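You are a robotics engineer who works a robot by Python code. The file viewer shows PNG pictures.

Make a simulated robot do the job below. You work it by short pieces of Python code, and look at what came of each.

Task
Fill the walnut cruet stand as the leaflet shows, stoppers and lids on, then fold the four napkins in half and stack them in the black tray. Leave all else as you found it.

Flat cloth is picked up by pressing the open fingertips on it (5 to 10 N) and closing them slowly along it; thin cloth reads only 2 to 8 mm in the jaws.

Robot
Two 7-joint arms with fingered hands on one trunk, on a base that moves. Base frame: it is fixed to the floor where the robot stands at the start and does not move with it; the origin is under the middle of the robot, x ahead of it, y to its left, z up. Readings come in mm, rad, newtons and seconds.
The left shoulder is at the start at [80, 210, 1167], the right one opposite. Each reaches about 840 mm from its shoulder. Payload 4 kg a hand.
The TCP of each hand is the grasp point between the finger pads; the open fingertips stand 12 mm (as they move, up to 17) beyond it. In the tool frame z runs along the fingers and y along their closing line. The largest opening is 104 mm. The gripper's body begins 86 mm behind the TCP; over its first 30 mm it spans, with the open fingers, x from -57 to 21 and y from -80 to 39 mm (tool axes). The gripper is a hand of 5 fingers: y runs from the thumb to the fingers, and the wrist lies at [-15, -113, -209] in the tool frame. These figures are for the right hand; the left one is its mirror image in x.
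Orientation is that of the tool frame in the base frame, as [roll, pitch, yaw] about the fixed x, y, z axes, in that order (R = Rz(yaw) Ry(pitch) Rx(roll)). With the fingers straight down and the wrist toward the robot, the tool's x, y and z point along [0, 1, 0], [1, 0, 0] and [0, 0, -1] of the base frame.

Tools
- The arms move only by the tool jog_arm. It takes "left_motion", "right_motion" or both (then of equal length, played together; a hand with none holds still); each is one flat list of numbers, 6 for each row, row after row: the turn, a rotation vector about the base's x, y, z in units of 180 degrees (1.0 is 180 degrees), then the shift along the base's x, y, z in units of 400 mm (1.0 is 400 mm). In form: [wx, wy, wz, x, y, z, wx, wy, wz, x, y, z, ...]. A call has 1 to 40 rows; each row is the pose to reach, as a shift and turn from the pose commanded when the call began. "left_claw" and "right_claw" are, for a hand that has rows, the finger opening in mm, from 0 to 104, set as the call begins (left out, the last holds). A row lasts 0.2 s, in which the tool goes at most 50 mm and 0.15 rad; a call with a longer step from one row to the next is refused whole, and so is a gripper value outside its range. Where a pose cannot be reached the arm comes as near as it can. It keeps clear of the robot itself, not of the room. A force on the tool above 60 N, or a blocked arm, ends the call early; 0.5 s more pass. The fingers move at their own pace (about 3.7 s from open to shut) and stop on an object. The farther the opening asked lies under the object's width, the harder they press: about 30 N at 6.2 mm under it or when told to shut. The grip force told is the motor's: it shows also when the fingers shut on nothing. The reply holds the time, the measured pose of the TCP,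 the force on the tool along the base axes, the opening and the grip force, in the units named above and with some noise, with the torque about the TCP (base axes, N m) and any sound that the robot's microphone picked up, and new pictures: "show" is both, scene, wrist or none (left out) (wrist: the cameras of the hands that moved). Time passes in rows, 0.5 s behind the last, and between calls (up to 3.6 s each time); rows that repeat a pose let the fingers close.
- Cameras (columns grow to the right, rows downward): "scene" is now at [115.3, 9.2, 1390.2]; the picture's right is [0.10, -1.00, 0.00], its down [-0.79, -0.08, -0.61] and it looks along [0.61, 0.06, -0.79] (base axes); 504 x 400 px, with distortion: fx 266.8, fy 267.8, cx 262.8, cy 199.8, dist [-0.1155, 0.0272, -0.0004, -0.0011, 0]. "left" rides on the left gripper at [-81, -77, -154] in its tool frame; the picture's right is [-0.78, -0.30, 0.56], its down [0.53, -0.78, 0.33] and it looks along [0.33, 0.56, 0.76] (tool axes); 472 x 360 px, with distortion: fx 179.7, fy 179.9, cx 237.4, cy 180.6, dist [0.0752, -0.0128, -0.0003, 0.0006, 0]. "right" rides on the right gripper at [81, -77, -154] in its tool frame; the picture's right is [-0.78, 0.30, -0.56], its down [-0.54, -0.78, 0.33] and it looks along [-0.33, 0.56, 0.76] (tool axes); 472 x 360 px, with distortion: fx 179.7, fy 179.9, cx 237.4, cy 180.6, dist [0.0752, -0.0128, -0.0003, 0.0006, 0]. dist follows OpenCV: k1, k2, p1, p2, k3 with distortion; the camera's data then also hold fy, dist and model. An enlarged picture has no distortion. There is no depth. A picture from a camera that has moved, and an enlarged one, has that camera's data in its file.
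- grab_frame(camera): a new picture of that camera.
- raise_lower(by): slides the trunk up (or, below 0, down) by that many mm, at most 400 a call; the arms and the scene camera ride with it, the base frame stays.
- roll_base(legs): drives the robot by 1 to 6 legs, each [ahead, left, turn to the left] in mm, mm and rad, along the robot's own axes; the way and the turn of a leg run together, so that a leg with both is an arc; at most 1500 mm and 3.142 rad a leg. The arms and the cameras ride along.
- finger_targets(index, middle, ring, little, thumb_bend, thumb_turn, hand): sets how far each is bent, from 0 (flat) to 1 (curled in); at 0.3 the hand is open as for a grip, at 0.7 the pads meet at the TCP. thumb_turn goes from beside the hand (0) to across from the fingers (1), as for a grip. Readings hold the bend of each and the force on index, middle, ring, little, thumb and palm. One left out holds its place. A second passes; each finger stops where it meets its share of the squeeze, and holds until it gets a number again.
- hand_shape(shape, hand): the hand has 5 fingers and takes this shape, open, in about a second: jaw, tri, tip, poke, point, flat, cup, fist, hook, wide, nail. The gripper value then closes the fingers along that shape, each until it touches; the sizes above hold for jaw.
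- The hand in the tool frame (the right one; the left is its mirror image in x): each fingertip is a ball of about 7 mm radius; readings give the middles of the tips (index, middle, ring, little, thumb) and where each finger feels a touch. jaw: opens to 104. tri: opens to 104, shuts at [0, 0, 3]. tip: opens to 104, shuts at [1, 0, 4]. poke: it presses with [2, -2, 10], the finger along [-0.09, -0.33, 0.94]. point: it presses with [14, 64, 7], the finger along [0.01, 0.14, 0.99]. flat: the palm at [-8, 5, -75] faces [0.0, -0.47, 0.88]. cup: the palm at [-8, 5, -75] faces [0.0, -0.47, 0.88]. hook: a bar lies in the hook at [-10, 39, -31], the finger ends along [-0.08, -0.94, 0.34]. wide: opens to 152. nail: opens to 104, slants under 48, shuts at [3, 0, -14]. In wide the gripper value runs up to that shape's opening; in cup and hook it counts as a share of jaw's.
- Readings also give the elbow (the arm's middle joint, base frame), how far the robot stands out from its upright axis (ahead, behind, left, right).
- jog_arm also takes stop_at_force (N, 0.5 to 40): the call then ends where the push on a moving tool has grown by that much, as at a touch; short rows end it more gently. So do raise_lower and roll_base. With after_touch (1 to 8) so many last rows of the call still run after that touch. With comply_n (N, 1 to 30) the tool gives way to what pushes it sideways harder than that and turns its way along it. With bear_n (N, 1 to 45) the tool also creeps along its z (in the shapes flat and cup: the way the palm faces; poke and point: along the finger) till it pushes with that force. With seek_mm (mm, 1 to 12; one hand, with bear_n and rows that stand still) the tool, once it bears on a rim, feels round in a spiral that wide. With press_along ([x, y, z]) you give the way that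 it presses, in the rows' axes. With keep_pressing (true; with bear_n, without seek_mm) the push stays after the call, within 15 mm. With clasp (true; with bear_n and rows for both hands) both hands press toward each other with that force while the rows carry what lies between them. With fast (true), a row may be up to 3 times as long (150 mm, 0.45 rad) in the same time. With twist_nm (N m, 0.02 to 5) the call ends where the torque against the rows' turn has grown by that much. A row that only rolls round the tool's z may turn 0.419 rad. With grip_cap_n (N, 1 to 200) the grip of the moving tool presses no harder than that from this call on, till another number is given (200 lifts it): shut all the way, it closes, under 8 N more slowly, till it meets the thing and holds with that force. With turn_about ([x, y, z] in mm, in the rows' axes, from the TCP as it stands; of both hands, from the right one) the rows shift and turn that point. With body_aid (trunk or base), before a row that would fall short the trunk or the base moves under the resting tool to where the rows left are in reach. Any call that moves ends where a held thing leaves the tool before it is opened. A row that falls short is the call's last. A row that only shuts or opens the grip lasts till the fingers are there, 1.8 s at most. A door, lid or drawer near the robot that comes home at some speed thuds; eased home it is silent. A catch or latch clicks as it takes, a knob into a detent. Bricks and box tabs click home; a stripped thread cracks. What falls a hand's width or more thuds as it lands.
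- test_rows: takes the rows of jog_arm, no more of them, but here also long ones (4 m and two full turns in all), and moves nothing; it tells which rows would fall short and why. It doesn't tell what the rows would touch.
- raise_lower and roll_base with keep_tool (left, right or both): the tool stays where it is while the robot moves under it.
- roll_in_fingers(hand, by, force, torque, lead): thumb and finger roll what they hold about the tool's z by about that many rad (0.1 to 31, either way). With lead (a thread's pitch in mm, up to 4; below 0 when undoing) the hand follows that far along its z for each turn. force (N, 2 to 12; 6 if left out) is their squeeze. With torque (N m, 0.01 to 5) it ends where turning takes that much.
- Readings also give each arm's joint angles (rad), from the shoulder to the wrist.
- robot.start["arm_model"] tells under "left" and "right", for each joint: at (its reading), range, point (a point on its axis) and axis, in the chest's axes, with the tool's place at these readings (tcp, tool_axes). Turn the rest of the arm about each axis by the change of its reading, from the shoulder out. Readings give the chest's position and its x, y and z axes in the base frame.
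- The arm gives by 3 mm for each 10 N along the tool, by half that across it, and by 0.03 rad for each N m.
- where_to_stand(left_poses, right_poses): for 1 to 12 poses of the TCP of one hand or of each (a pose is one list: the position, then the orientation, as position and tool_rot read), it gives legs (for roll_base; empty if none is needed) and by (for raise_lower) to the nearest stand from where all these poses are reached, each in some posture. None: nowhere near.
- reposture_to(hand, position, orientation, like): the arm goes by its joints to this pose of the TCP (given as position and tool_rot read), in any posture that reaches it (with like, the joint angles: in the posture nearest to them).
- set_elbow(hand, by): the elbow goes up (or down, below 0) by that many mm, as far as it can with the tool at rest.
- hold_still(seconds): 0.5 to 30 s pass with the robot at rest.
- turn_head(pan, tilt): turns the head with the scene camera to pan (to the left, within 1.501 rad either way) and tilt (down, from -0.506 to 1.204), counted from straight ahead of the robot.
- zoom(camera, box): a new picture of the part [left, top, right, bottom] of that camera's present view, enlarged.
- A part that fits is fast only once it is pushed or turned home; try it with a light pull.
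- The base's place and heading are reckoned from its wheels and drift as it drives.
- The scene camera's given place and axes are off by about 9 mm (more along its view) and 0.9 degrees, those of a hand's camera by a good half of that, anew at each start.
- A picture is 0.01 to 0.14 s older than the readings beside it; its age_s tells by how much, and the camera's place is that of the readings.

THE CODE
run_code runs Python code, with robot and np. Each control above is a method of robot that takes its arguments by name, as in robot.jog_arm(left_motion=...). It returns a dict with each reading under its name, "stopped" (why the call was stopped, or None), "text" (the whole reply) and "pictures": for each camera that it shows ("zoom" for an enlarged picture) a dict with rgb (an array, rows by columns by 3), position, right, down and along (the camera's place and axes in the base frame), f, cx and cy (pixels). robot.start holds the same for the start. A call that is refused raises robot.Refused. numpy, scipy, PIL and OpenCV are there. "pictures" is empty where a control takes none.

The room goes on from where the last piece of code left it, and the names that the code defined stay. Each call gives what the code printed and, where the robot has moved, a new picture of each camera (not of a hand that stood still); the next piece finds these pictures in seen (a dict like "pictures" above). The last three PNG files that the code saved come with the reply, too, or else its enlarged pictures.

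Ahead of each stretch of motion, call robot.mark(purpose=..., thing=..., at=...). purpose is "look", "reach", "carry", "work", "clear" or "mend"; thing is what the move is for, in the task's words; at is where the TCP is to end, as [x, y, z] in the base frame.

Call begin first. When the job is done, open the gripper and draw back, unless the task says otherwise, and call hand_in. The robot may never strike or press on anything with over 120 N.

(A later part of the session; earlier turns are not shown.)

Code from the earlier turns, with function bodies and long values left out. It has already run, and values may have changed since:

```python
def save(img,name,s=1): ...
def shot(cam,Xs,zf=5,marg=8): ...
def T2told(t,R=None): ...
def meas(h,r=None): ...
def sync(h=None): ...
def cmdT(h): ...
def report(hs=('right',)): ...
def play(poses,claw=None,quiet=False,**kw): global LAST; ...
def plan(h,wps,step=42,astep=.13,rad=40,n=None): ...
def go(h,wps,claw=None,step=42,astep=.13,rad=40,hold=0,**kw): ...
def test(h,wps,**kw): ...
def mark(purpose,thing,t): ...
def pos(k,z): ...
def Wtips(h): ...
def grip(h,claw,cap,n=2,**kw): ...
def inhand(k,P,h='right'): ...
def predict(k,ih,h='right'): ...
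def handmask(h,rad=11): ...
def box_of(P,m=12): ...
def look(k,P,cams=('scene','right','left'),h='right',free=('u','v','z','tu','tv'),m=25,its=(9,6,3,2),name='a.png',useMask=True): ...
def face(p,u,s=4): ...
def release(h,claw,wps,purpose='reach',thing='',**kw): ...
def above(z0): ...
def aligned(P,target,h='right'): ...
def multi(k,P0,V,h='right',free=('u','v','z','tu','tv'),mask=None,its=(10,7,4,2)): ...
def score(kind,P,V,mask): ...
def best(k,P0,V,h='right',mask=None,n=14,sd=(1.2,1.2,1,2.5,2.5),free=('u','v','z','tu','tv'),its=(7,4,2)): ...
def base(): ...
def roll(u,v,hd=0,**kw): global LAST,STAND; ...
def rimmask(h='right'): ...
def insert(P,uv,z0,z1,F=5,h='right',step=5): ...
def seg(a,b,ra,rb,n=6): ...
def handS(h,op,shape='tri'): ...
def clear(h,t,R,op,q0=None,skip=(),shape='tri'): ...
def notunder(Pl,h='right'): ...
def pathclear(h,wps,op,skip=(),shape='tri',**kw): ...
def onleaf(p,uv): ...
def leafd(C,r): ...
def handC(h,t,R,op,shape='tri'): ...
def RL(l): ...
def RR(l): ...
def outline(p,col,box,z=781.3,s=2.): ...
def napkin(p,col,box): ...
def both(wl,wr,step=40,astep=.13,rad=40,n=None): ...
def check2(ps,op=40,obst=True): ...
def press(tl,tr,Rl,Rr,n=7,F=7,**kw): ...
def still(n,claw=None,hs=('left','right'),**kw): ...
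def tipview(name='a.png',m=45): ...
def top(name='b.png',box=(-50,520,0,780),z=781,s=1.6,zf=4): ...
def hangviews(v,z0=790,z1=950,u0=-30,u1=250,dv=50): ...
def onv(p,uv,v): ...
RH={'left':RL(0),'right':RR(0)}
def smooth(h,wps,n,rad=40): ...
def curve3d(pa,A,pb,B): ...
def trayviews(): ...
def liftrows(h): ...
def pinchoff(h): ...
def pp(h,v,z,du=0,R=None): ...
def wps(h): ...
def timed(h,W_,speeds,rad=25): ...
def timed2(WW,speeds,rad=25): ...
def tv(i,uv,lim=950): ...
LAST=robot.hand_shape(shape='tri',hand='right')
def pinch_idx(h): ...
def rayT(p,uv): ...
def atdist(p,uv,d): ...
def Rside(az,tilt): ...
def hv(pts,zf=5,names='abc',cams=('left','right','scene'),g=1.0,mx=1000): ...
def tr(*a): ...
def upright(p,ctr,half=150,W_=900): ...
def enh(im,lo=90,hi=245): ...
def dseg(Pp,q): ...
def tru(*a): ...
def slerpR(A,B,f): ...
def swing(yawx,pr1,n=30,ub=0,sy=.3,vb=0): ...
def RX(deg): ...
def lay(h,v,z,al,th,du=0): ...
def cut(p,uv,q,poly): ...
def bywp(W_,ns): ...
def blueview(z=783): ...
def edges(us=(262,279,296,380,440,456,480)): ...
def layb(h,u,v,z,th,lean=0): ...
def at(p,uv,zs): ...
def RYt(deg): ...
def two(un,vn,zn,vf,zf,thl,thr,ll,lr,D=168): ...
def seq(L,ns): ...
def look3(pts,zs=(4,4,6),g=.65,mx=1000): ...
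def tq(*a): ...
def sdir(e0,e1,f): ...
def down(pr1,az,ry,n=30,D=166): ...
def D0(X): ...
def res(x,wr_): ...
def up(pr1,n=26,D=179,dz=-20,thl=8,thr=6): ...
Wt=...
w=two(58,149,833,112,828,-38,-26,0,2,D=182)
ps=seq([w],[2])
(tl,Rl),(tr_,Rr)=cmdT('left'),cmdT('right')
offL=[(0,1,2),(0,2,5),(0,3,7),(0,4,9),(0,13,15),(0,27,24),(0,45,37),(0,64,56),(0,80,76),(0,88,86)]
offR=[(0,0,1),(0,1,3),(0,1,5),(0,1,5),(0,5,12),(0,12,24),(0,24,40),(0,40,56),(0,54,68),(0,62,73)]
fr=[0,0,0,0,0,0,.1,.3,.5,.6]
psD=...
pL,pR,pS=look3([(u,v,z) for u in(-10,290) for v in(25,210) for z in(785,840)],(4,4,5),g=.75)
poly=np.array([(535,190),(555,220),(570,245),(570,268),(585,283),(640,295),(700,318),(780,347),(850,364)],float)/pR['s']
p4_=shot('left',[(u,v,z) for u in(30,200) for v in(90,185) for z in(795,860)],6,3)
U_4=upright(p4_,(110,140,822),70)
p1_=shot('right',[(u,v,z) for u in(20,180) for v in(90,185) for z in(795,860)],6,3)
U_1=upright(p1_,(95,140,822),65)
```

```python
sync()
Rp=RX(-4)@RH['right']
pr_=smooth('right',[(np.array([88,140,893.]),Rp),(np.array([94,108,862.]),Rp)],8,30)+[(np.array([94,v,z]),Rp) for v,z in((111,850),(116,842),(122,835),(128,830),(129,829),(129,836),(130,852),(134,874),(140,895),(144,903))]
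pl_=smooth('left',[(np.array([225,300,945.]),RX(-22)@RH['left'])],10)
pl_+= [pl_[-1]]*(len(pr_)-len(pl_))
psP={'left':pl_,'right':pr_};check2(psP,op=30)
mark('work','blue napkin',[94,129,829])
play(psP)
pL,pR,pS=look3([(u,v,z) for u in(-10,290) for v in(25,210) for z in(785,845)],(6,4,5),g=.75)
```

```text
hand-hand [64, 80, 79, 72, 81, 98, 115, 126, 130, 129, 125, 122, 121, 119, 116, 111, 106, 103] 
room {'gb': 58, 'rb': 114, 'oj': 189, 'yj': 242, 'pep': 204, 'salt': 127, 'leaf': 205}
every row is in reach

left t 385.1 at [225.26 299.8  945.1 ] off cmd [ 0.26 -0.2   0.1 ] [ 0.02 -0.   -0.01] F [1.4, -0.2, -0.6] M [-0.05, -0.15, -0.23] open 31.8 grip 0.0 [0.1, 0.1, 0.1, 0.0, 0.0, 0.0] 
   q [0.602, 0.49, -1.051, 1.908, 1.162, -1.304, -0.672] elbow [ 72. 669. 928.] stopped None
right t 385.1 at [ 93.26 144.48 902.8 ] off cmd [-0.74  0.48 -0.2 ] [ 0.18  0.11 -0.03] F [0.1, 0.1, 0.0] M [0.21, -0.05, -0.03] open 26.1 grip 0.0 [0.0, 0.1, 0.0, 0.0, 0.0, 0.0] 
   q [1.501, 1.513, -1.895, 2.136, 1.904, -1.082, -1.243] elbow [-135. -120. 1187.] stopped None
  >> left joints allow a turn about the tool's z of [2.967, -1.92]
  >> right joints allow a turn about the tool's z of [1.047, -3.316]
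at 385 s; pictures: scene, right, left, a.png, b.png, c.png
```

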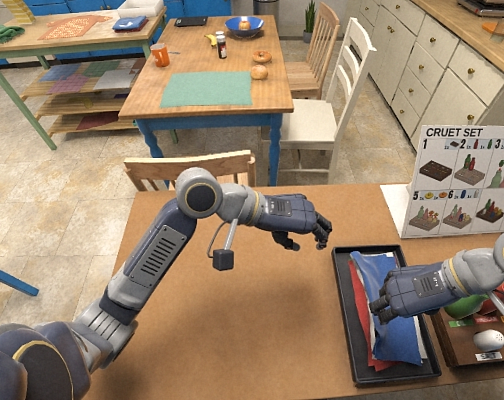

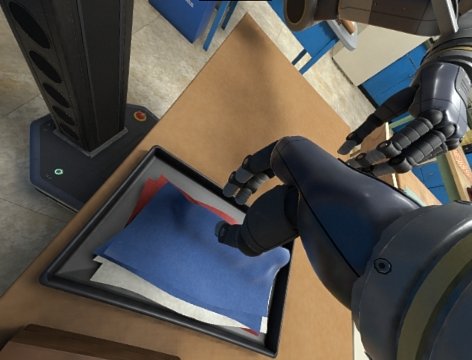

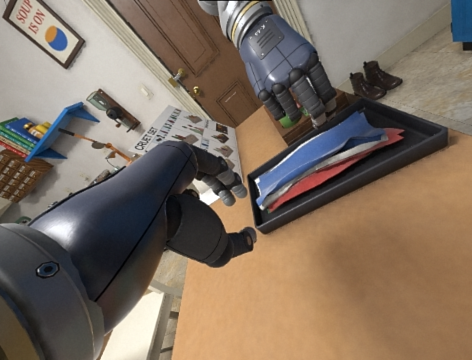

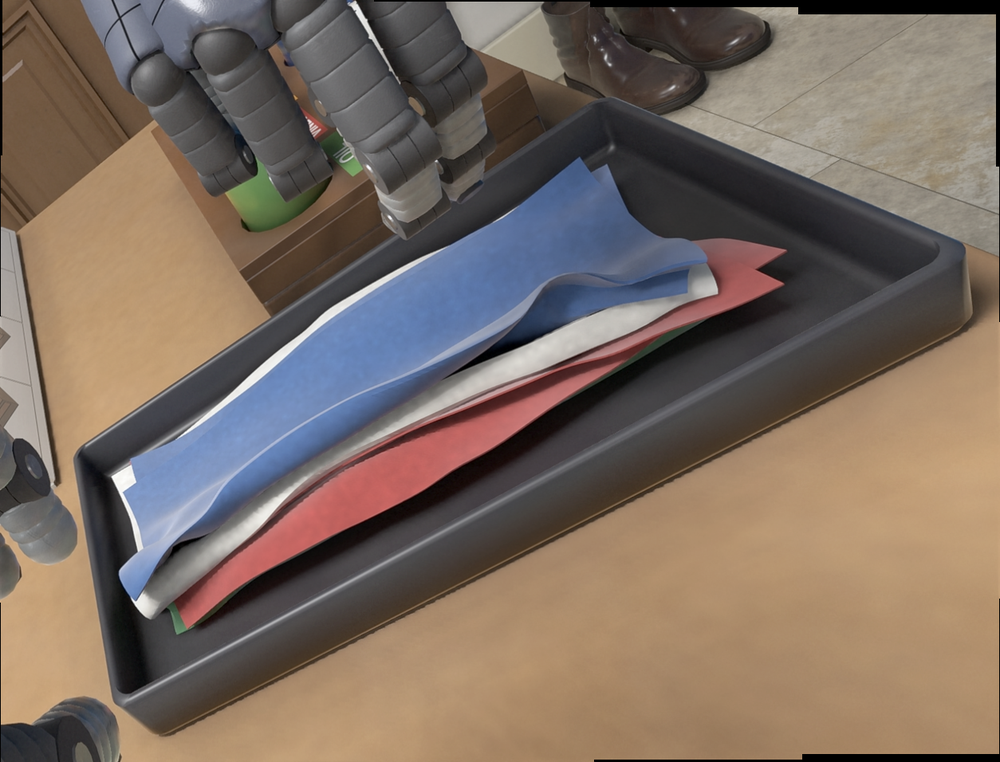

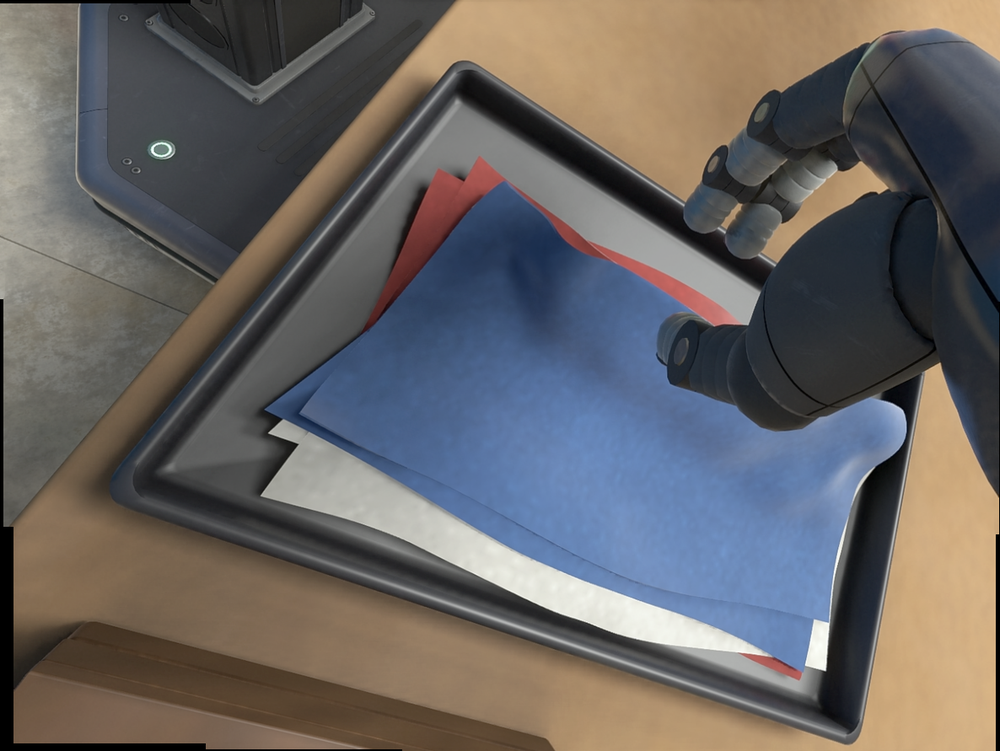

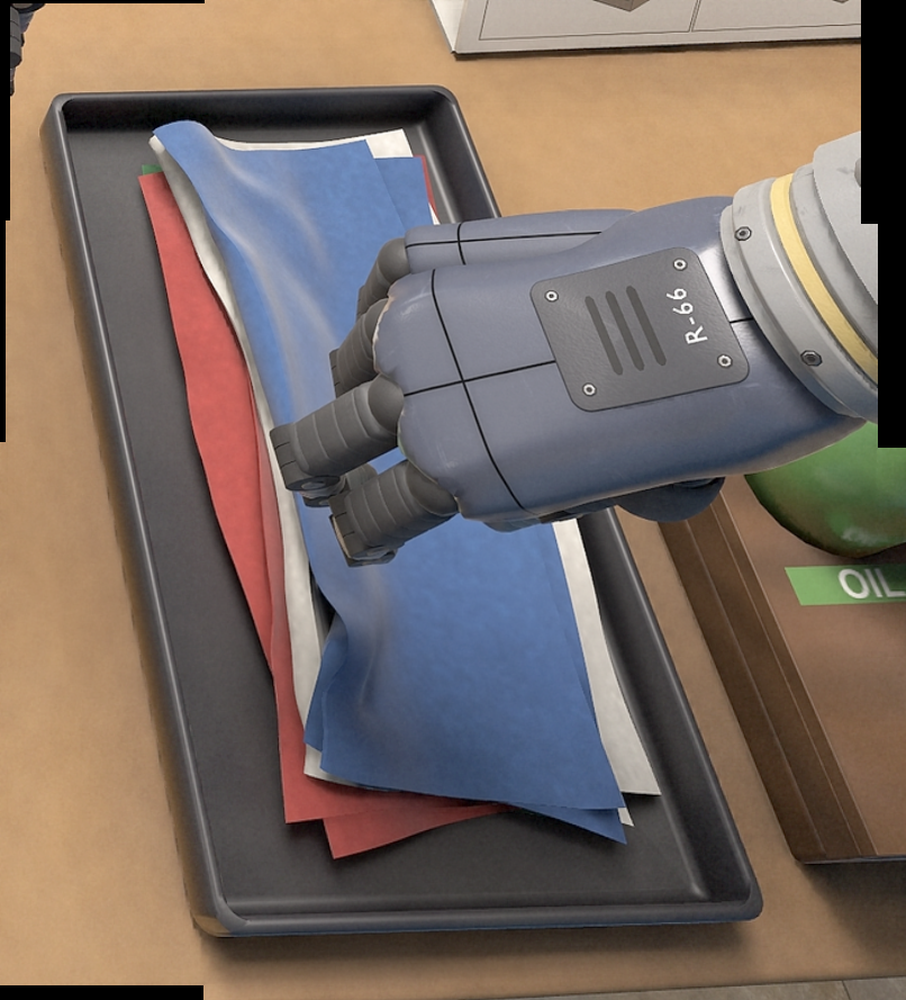

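```python
print('far top',tq((pR,(829,622)),(pS,(365,139))),'far bottom',tq((pR,(803,670)),(pS,(421,156))))
print('near top',tq((pR,(299,413)),(pS,(625,807))),'near bottom',tq((pR,(264,409)),(pS,(627,843))))
print('near crease',tq((pL,(706,257)),(pS,(322,765))))
poly=np.array([(322,765),(328,700),(335,640),(334,612),(315,575),(303,520),(280,440),(255,340),(225,250),(195,180)],float)/pS['s']
for uv in[(650,280),(600,283),(556,279),(520,310),(440,360),(360,392),(280,440),(220,487)]:
    e,X=cut(pL,np.array(uv)/pL['s'],pS,poly);print(uv,round(e,1),X.round())
p4_=shot('left',[(u,v,z) for u in(0,280) for v in(40,185) for z in(785,850)],6,3);U_4=upright(p4_,(145,140,812),140,1200);save(255*(U_4[0][330:860]/255.)**.75,'a.png')
```

```text
far top (array([267.5,  68.9, 793.8]), [0.2, 0.2]) far bottom (array([258. ,  47.6, 794.6]), [0.2, 0.2])
near top (array([ 17.3,  68. , 809.4]), [0.1, 0.1]) near bottom (array([  7.8,  65.1, 797.5]), [0.0, 0.0])
near crease (array([ 30.8, 170.7, 821.8]), [0.7, 0.7])
(650, 280) 0.8 [ 44. 164. 819.]
(600, 283) 0.1 [ 57. 161. 827.]
(556, 279) 0.3 [ 69. 160. 838.]
(520, 310) 0.5 [ 82. 159. 833.]
(440, 360) 0.5 [113. 159. 833.]
(360, 392) 0.1 [142. 163. 844.]
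(280, 440) 0.1 [175. 164. 845.]
(220, 487) 0.2 [204. 164. 841.]
at 385 s; pictures: a.png
```

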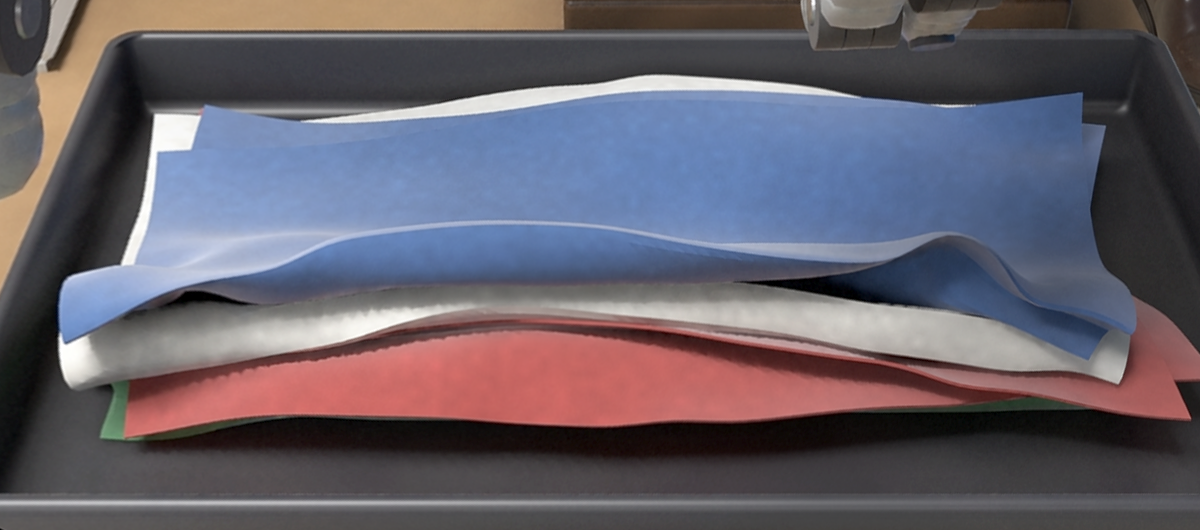

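```python
sync()
Rp=RX(-4)@RH['right']
pr_=smooth('right',[(np.array([150,128,885.]),Rp),(np.array([167,124,862.]),Rp)],6,25)+[(np.array([168,v,z]),Rp) for v,z in((126,850),(128,840),(130,831),(131,824),(131,821),(131,821),(131,828),(131,845),(132,868),(136,890),(140,900))]
psP={'left':[cmdT('left')]*len(pr_),'right':pr_};check2(psP,op=30)
mark('work','blue napkin',[168,131,821])
play({'right':pr_})
pL,pR,pS=look3([(u,v,z) for u in(-10,290) for v in(25,210) for z in(785,845)],(6,4,5),g=.75)
p4_=shot('left',[(u,v,z) for u in(0,280) for v in(40,185) for z in(785,850)],6,3);U_4=upright(p4_,(145,140,812),140,1200);save(255*(U_4[0][330:860]/255.)**.75,'a.png')
```

```text
hand-hand [101, 97, 94, 95, 96, 97, 96, 94, 93, 94, 95, 95, 93, 91, 89, 85, 81] 
room {'gb': 53, 'rb': 90, 'oj': 164, 'yj': 211, 'pep': 166, 'salt': 121, 'leaf': 167}
every row is in reach

right t 388.8 at [168.14 139.33 899.9 ] off cmd [ 0.14 -0.67 -0.1 ] [ 0.13  0.11 -0.03] F [-0.3, -0.7, 0.7] M [0.2, 0.15, -0.12] open 26.2 grip 0.1 [0.0, 0.0, 0.0, 0.1, 0.0, 0.1] 
   q [1.271, 1.473, -1.815, 1.888, 1.953, -1.129, -1.241] elbow [ -67. -120. 1173.] stopped None
  >> right joints allow a turn about the tool's z of [2.269, -2.618]
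at 389 s; pictures: scene, right, b.png, c.png, a.png
```

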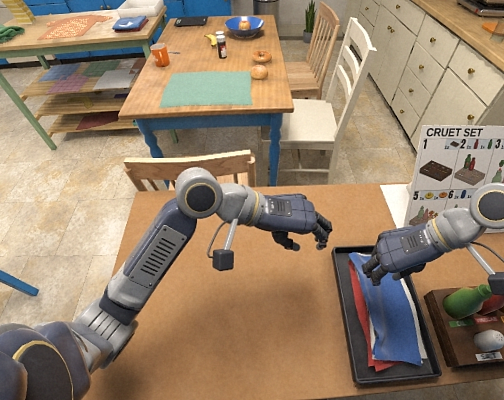

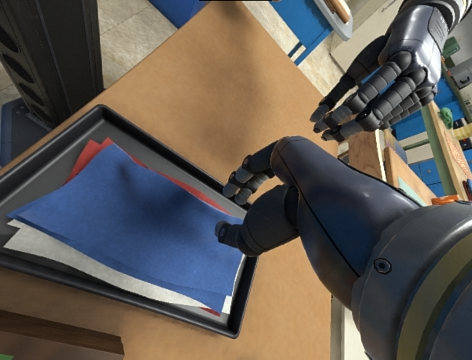

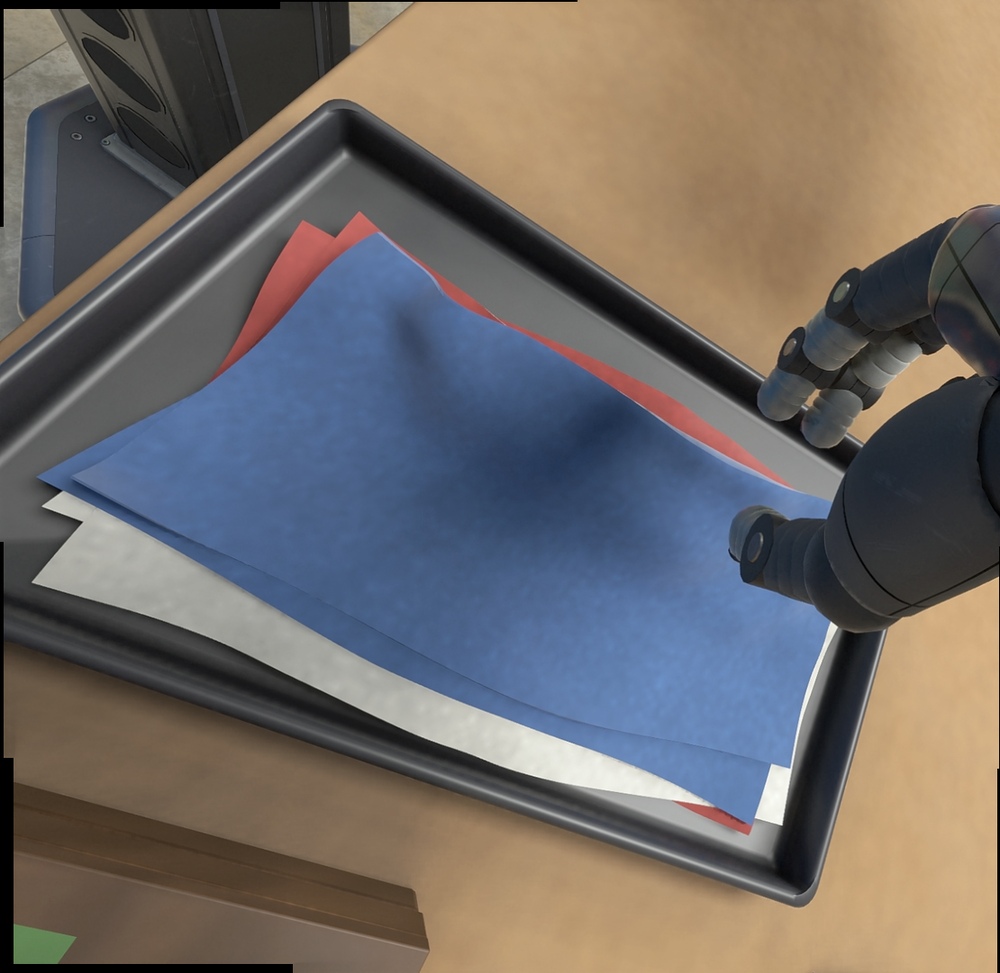

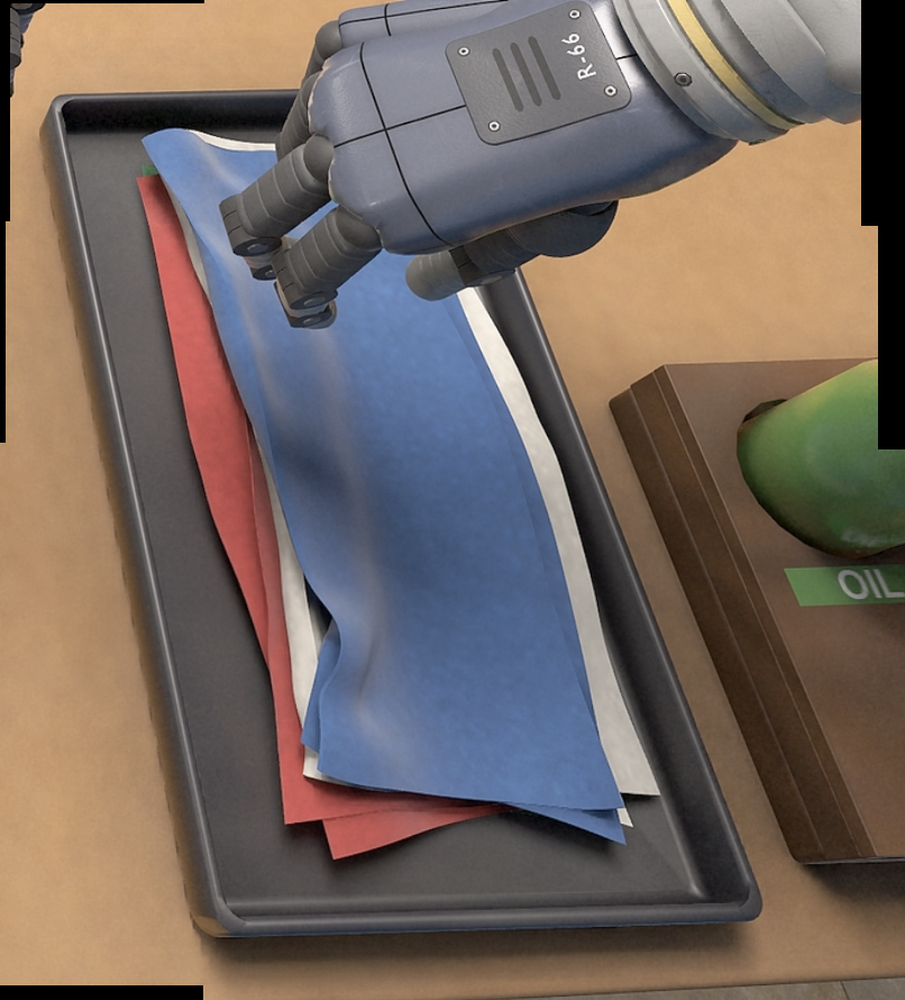

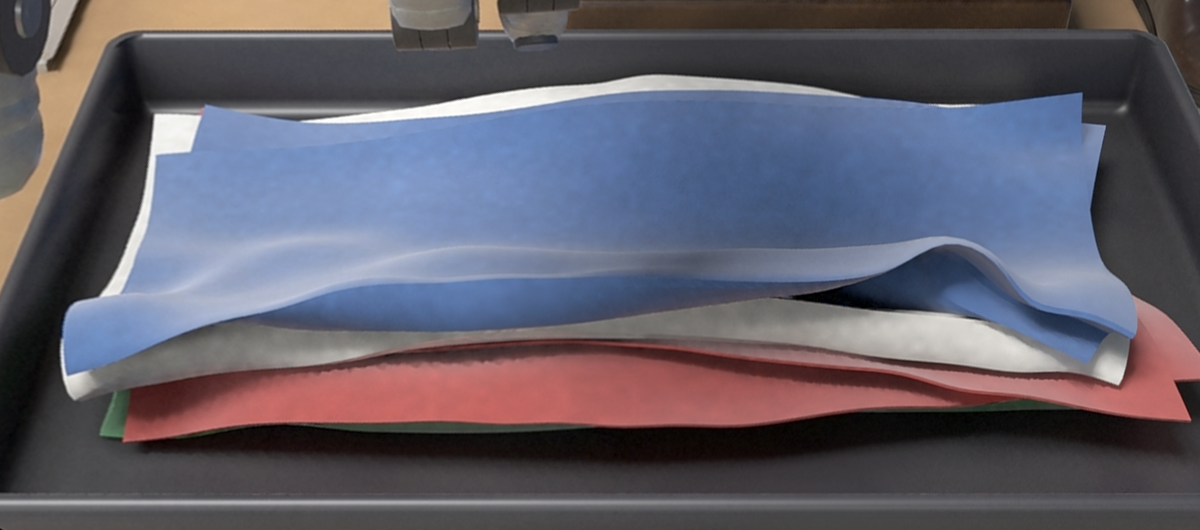

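```python
sync()
print(meas('left'));print(meas('right'))
```

```text
(array([225.28, 299.89, 945.1 ]), array([[ 1.  , -0.  , -0.  ],
       [-0.  , -0.93, -0.37],
       [ 0.  ,  0.37, -0.93]]))
(array([168.14, 139.33, 899.9 ]), array([[-1.  ,  0.  , -0.  ],
       [ 0.  ,  1.  , -0.07],
       [ 0.  , -0.07, -1.  ]]))
at 389 s; pictures: none, as the robot has not moved
```

```python
print(base(), [ (k,LAST[k]) for k in LAST if 'elbow' in k or 'chest' in k])
print(T2told(np.array([168,139,900.])), T2told(np.array([225,300,945.])))
tl,Rl=cmdT('left');tr,Rr=cmdT('right')
for tgtR,tgtL in (((200,160,985),(225,350,990)),((215,120,1000),(225,340,990)),((230,100,1010),(225,340,990))):
    ps={'left':smooth('left',[(np.array(tgtL,float),Rl)],8),'right':smooth('right',[(np.array(tgtR,float),Rr)],8)}
    print(tgtR,tgtL);check2(ps,80)
```

```text
(array([-143.99,  396.17, 1197.6 ]), np.float64(-7.826690418960948)) [('left_elbow', [505.0, 909.0, 928.0]), ('right_elbow', [499.0, 108.0, 1173.0]), ('chest position', [337.4, 604.3, 1197.6]), ('chest axes', [[0.9996, 0.0295, -0.002], [-0.0295, 0.9996, 0.0007], [0.002, -0.0006, 1.0]])]
[687.61 402.25 900.  ] [717.21 570.46 945.  ]
(200, 160, 985) (225, 350, 990)
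hand-hand [53, 53, 54, 56, 61, 65, 68, 69] 
room {'gb': 107, 'rb': 146, 'oj': 211, 'yj': 246, 'pep': 206, 'salt': 183, 'leaf': 190}
every row is in reach

(215, 120, 1000) (225, 340, 990)
hand-hand [54, 56, 60, 70, 82, 92, 99, 102] 
room {'gb': 106, 'rb': 147, 'oj': 211, 'yj': 246, 'pep': 207, 'salt': 182, 'leaf': 189}
every row is in reach

(230, 100, 1010) (225, 340, 990)
hand-hand [54, 57, 65, 79, 97, 111, 120, 123] 
room {'gb': 106, 'rb': 147, 'oj': 211, 'yj': 246, 'pep': 207, 'salt': 182, 'leaf': 177}
every row is in reach
at 389 s; pictures: scene
```

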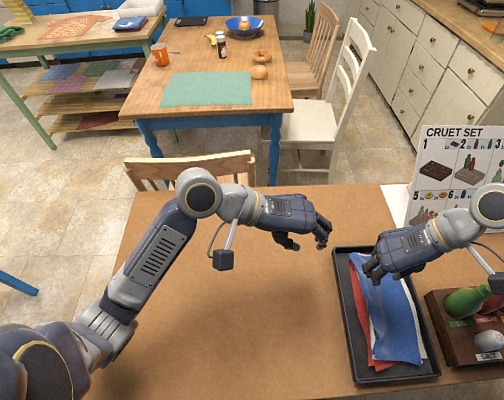

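```python
tgtR,tgtL=np.array([230,100,1010.]),np.array([225,340,990.])
ps={'left':smooth('left',[(tgtL,Rl)],10),'right':smooth('right',[(tgtR,Rr)],10)}
mark('clear','stack of napkins in the black tray',tgtR)
r=play(ps,claw=80,show='both')
print(r['stopped'])
```

```text
left t 391.0 at [225.   339.99 990.2 ] off cmd [ 0.   -0.01  0.2 ] [0. 0. 0.] F [-0.7, -1.3, -0.9] M [-0.02, -0.34, 0.0] open 78.6 grip 0.1 [0.0, 0.0, 0.0, 0.0, 0.1, 0.1] 
   q [0.684, 0.585, -0.984, 2.002, 1.295, -1.422, -0.6] elbow [ 86. 690. 942.] stopped None
right t 391.0 at [ 229.95  100.37 1010.4 ] off cmd [-0.05  0.37  0.4 ] [ 0.06 -0.   -0.  ] F [-1.5, 1.7, 2.5] M [-0.27, -0.15, -0.06] open 80.5 grip 0.1 [0.1, 0.0, 0.0, 0.0, 0.1, 0.0] 
   q [1.161, 1.656, -1.546, 1.628, 2.21, -1.407, -1.279] elbow [ -34. -115. 1224.] stopped None
  >> left joints allow a turn about the tool's z of [2.967, -1.571]
  >> right joints allow a turn about the tool's z of [0.698, -1.92]
None
at 391 s; pictures: scene, right, left
```

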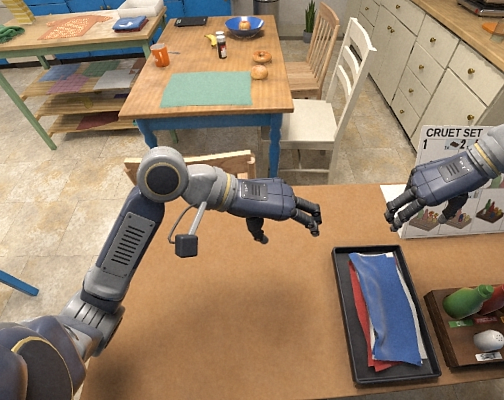

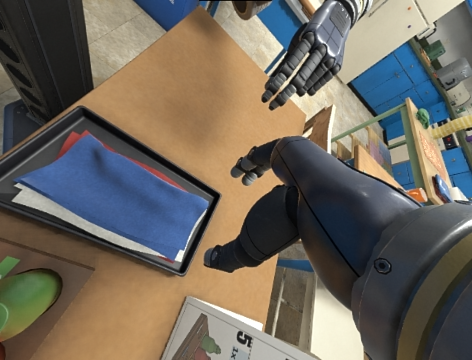

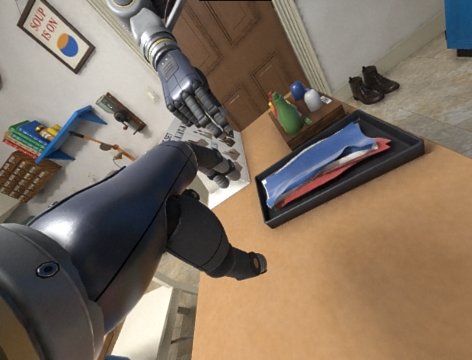

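```python
from PIL import Image
a=robot.zoom(camera='scene',box=[320,230,504,400])['pictures']['zoom']['rgb']
b=robot.zoom(camera='left',box=[245,65,435,235])['pictures']['zoom']['rgb']
c=robot.zoom(camera='right',box=[0,95,235,300])['pictures']['zoom']['rgb']
for n,x in zip('abc',(a,b,c)):
    im=Image.fromarray(x); im=im.resize((im.width*2,im.height*2),Image.LANCZOS); im.save(n+'.png'); print(im.size)
```

```text
(1008, 792)
(944, 714)
(944, 714)
at 391 s; pictures: a.png, b.png, c.png
```

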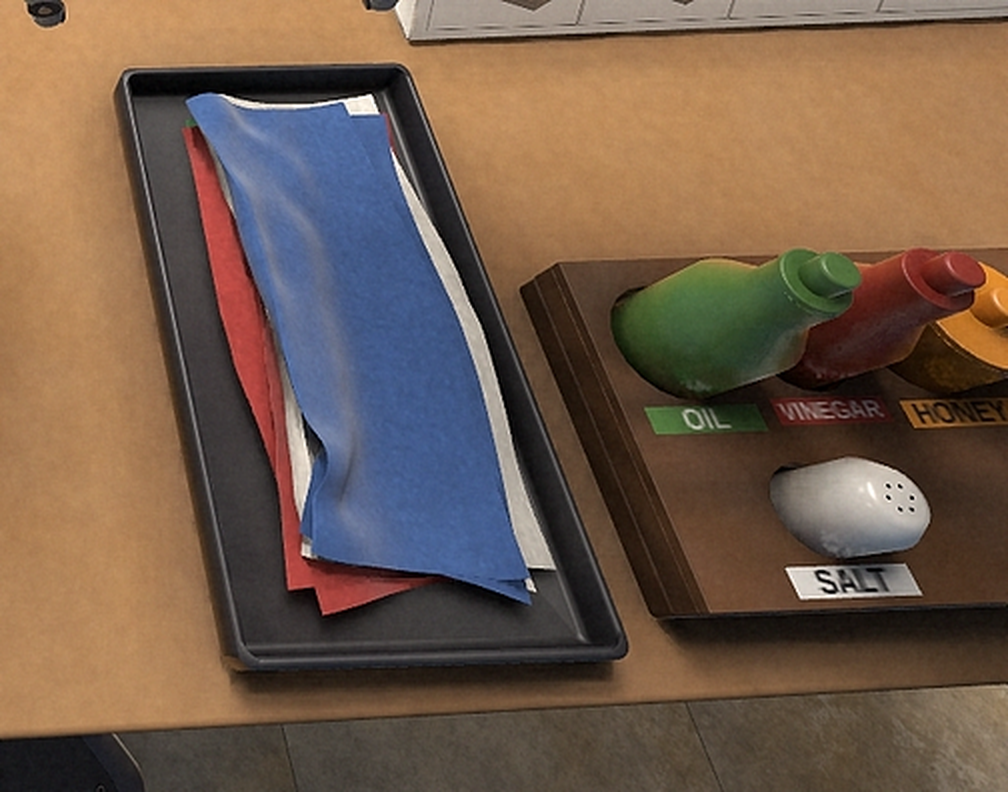

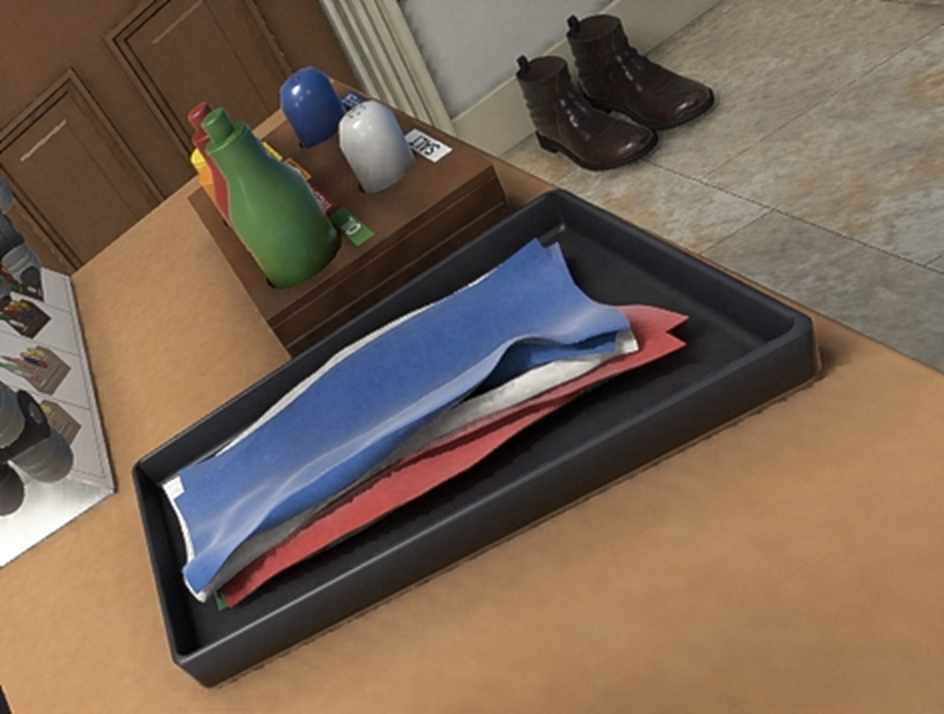

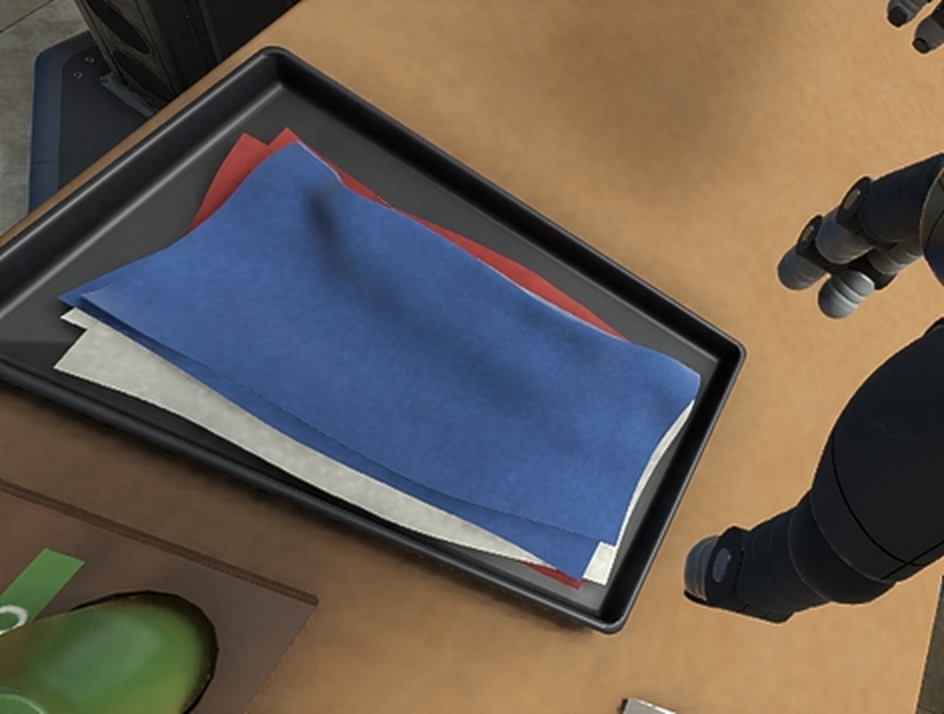

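Request:
hand_in()

```text
Handed in.
```

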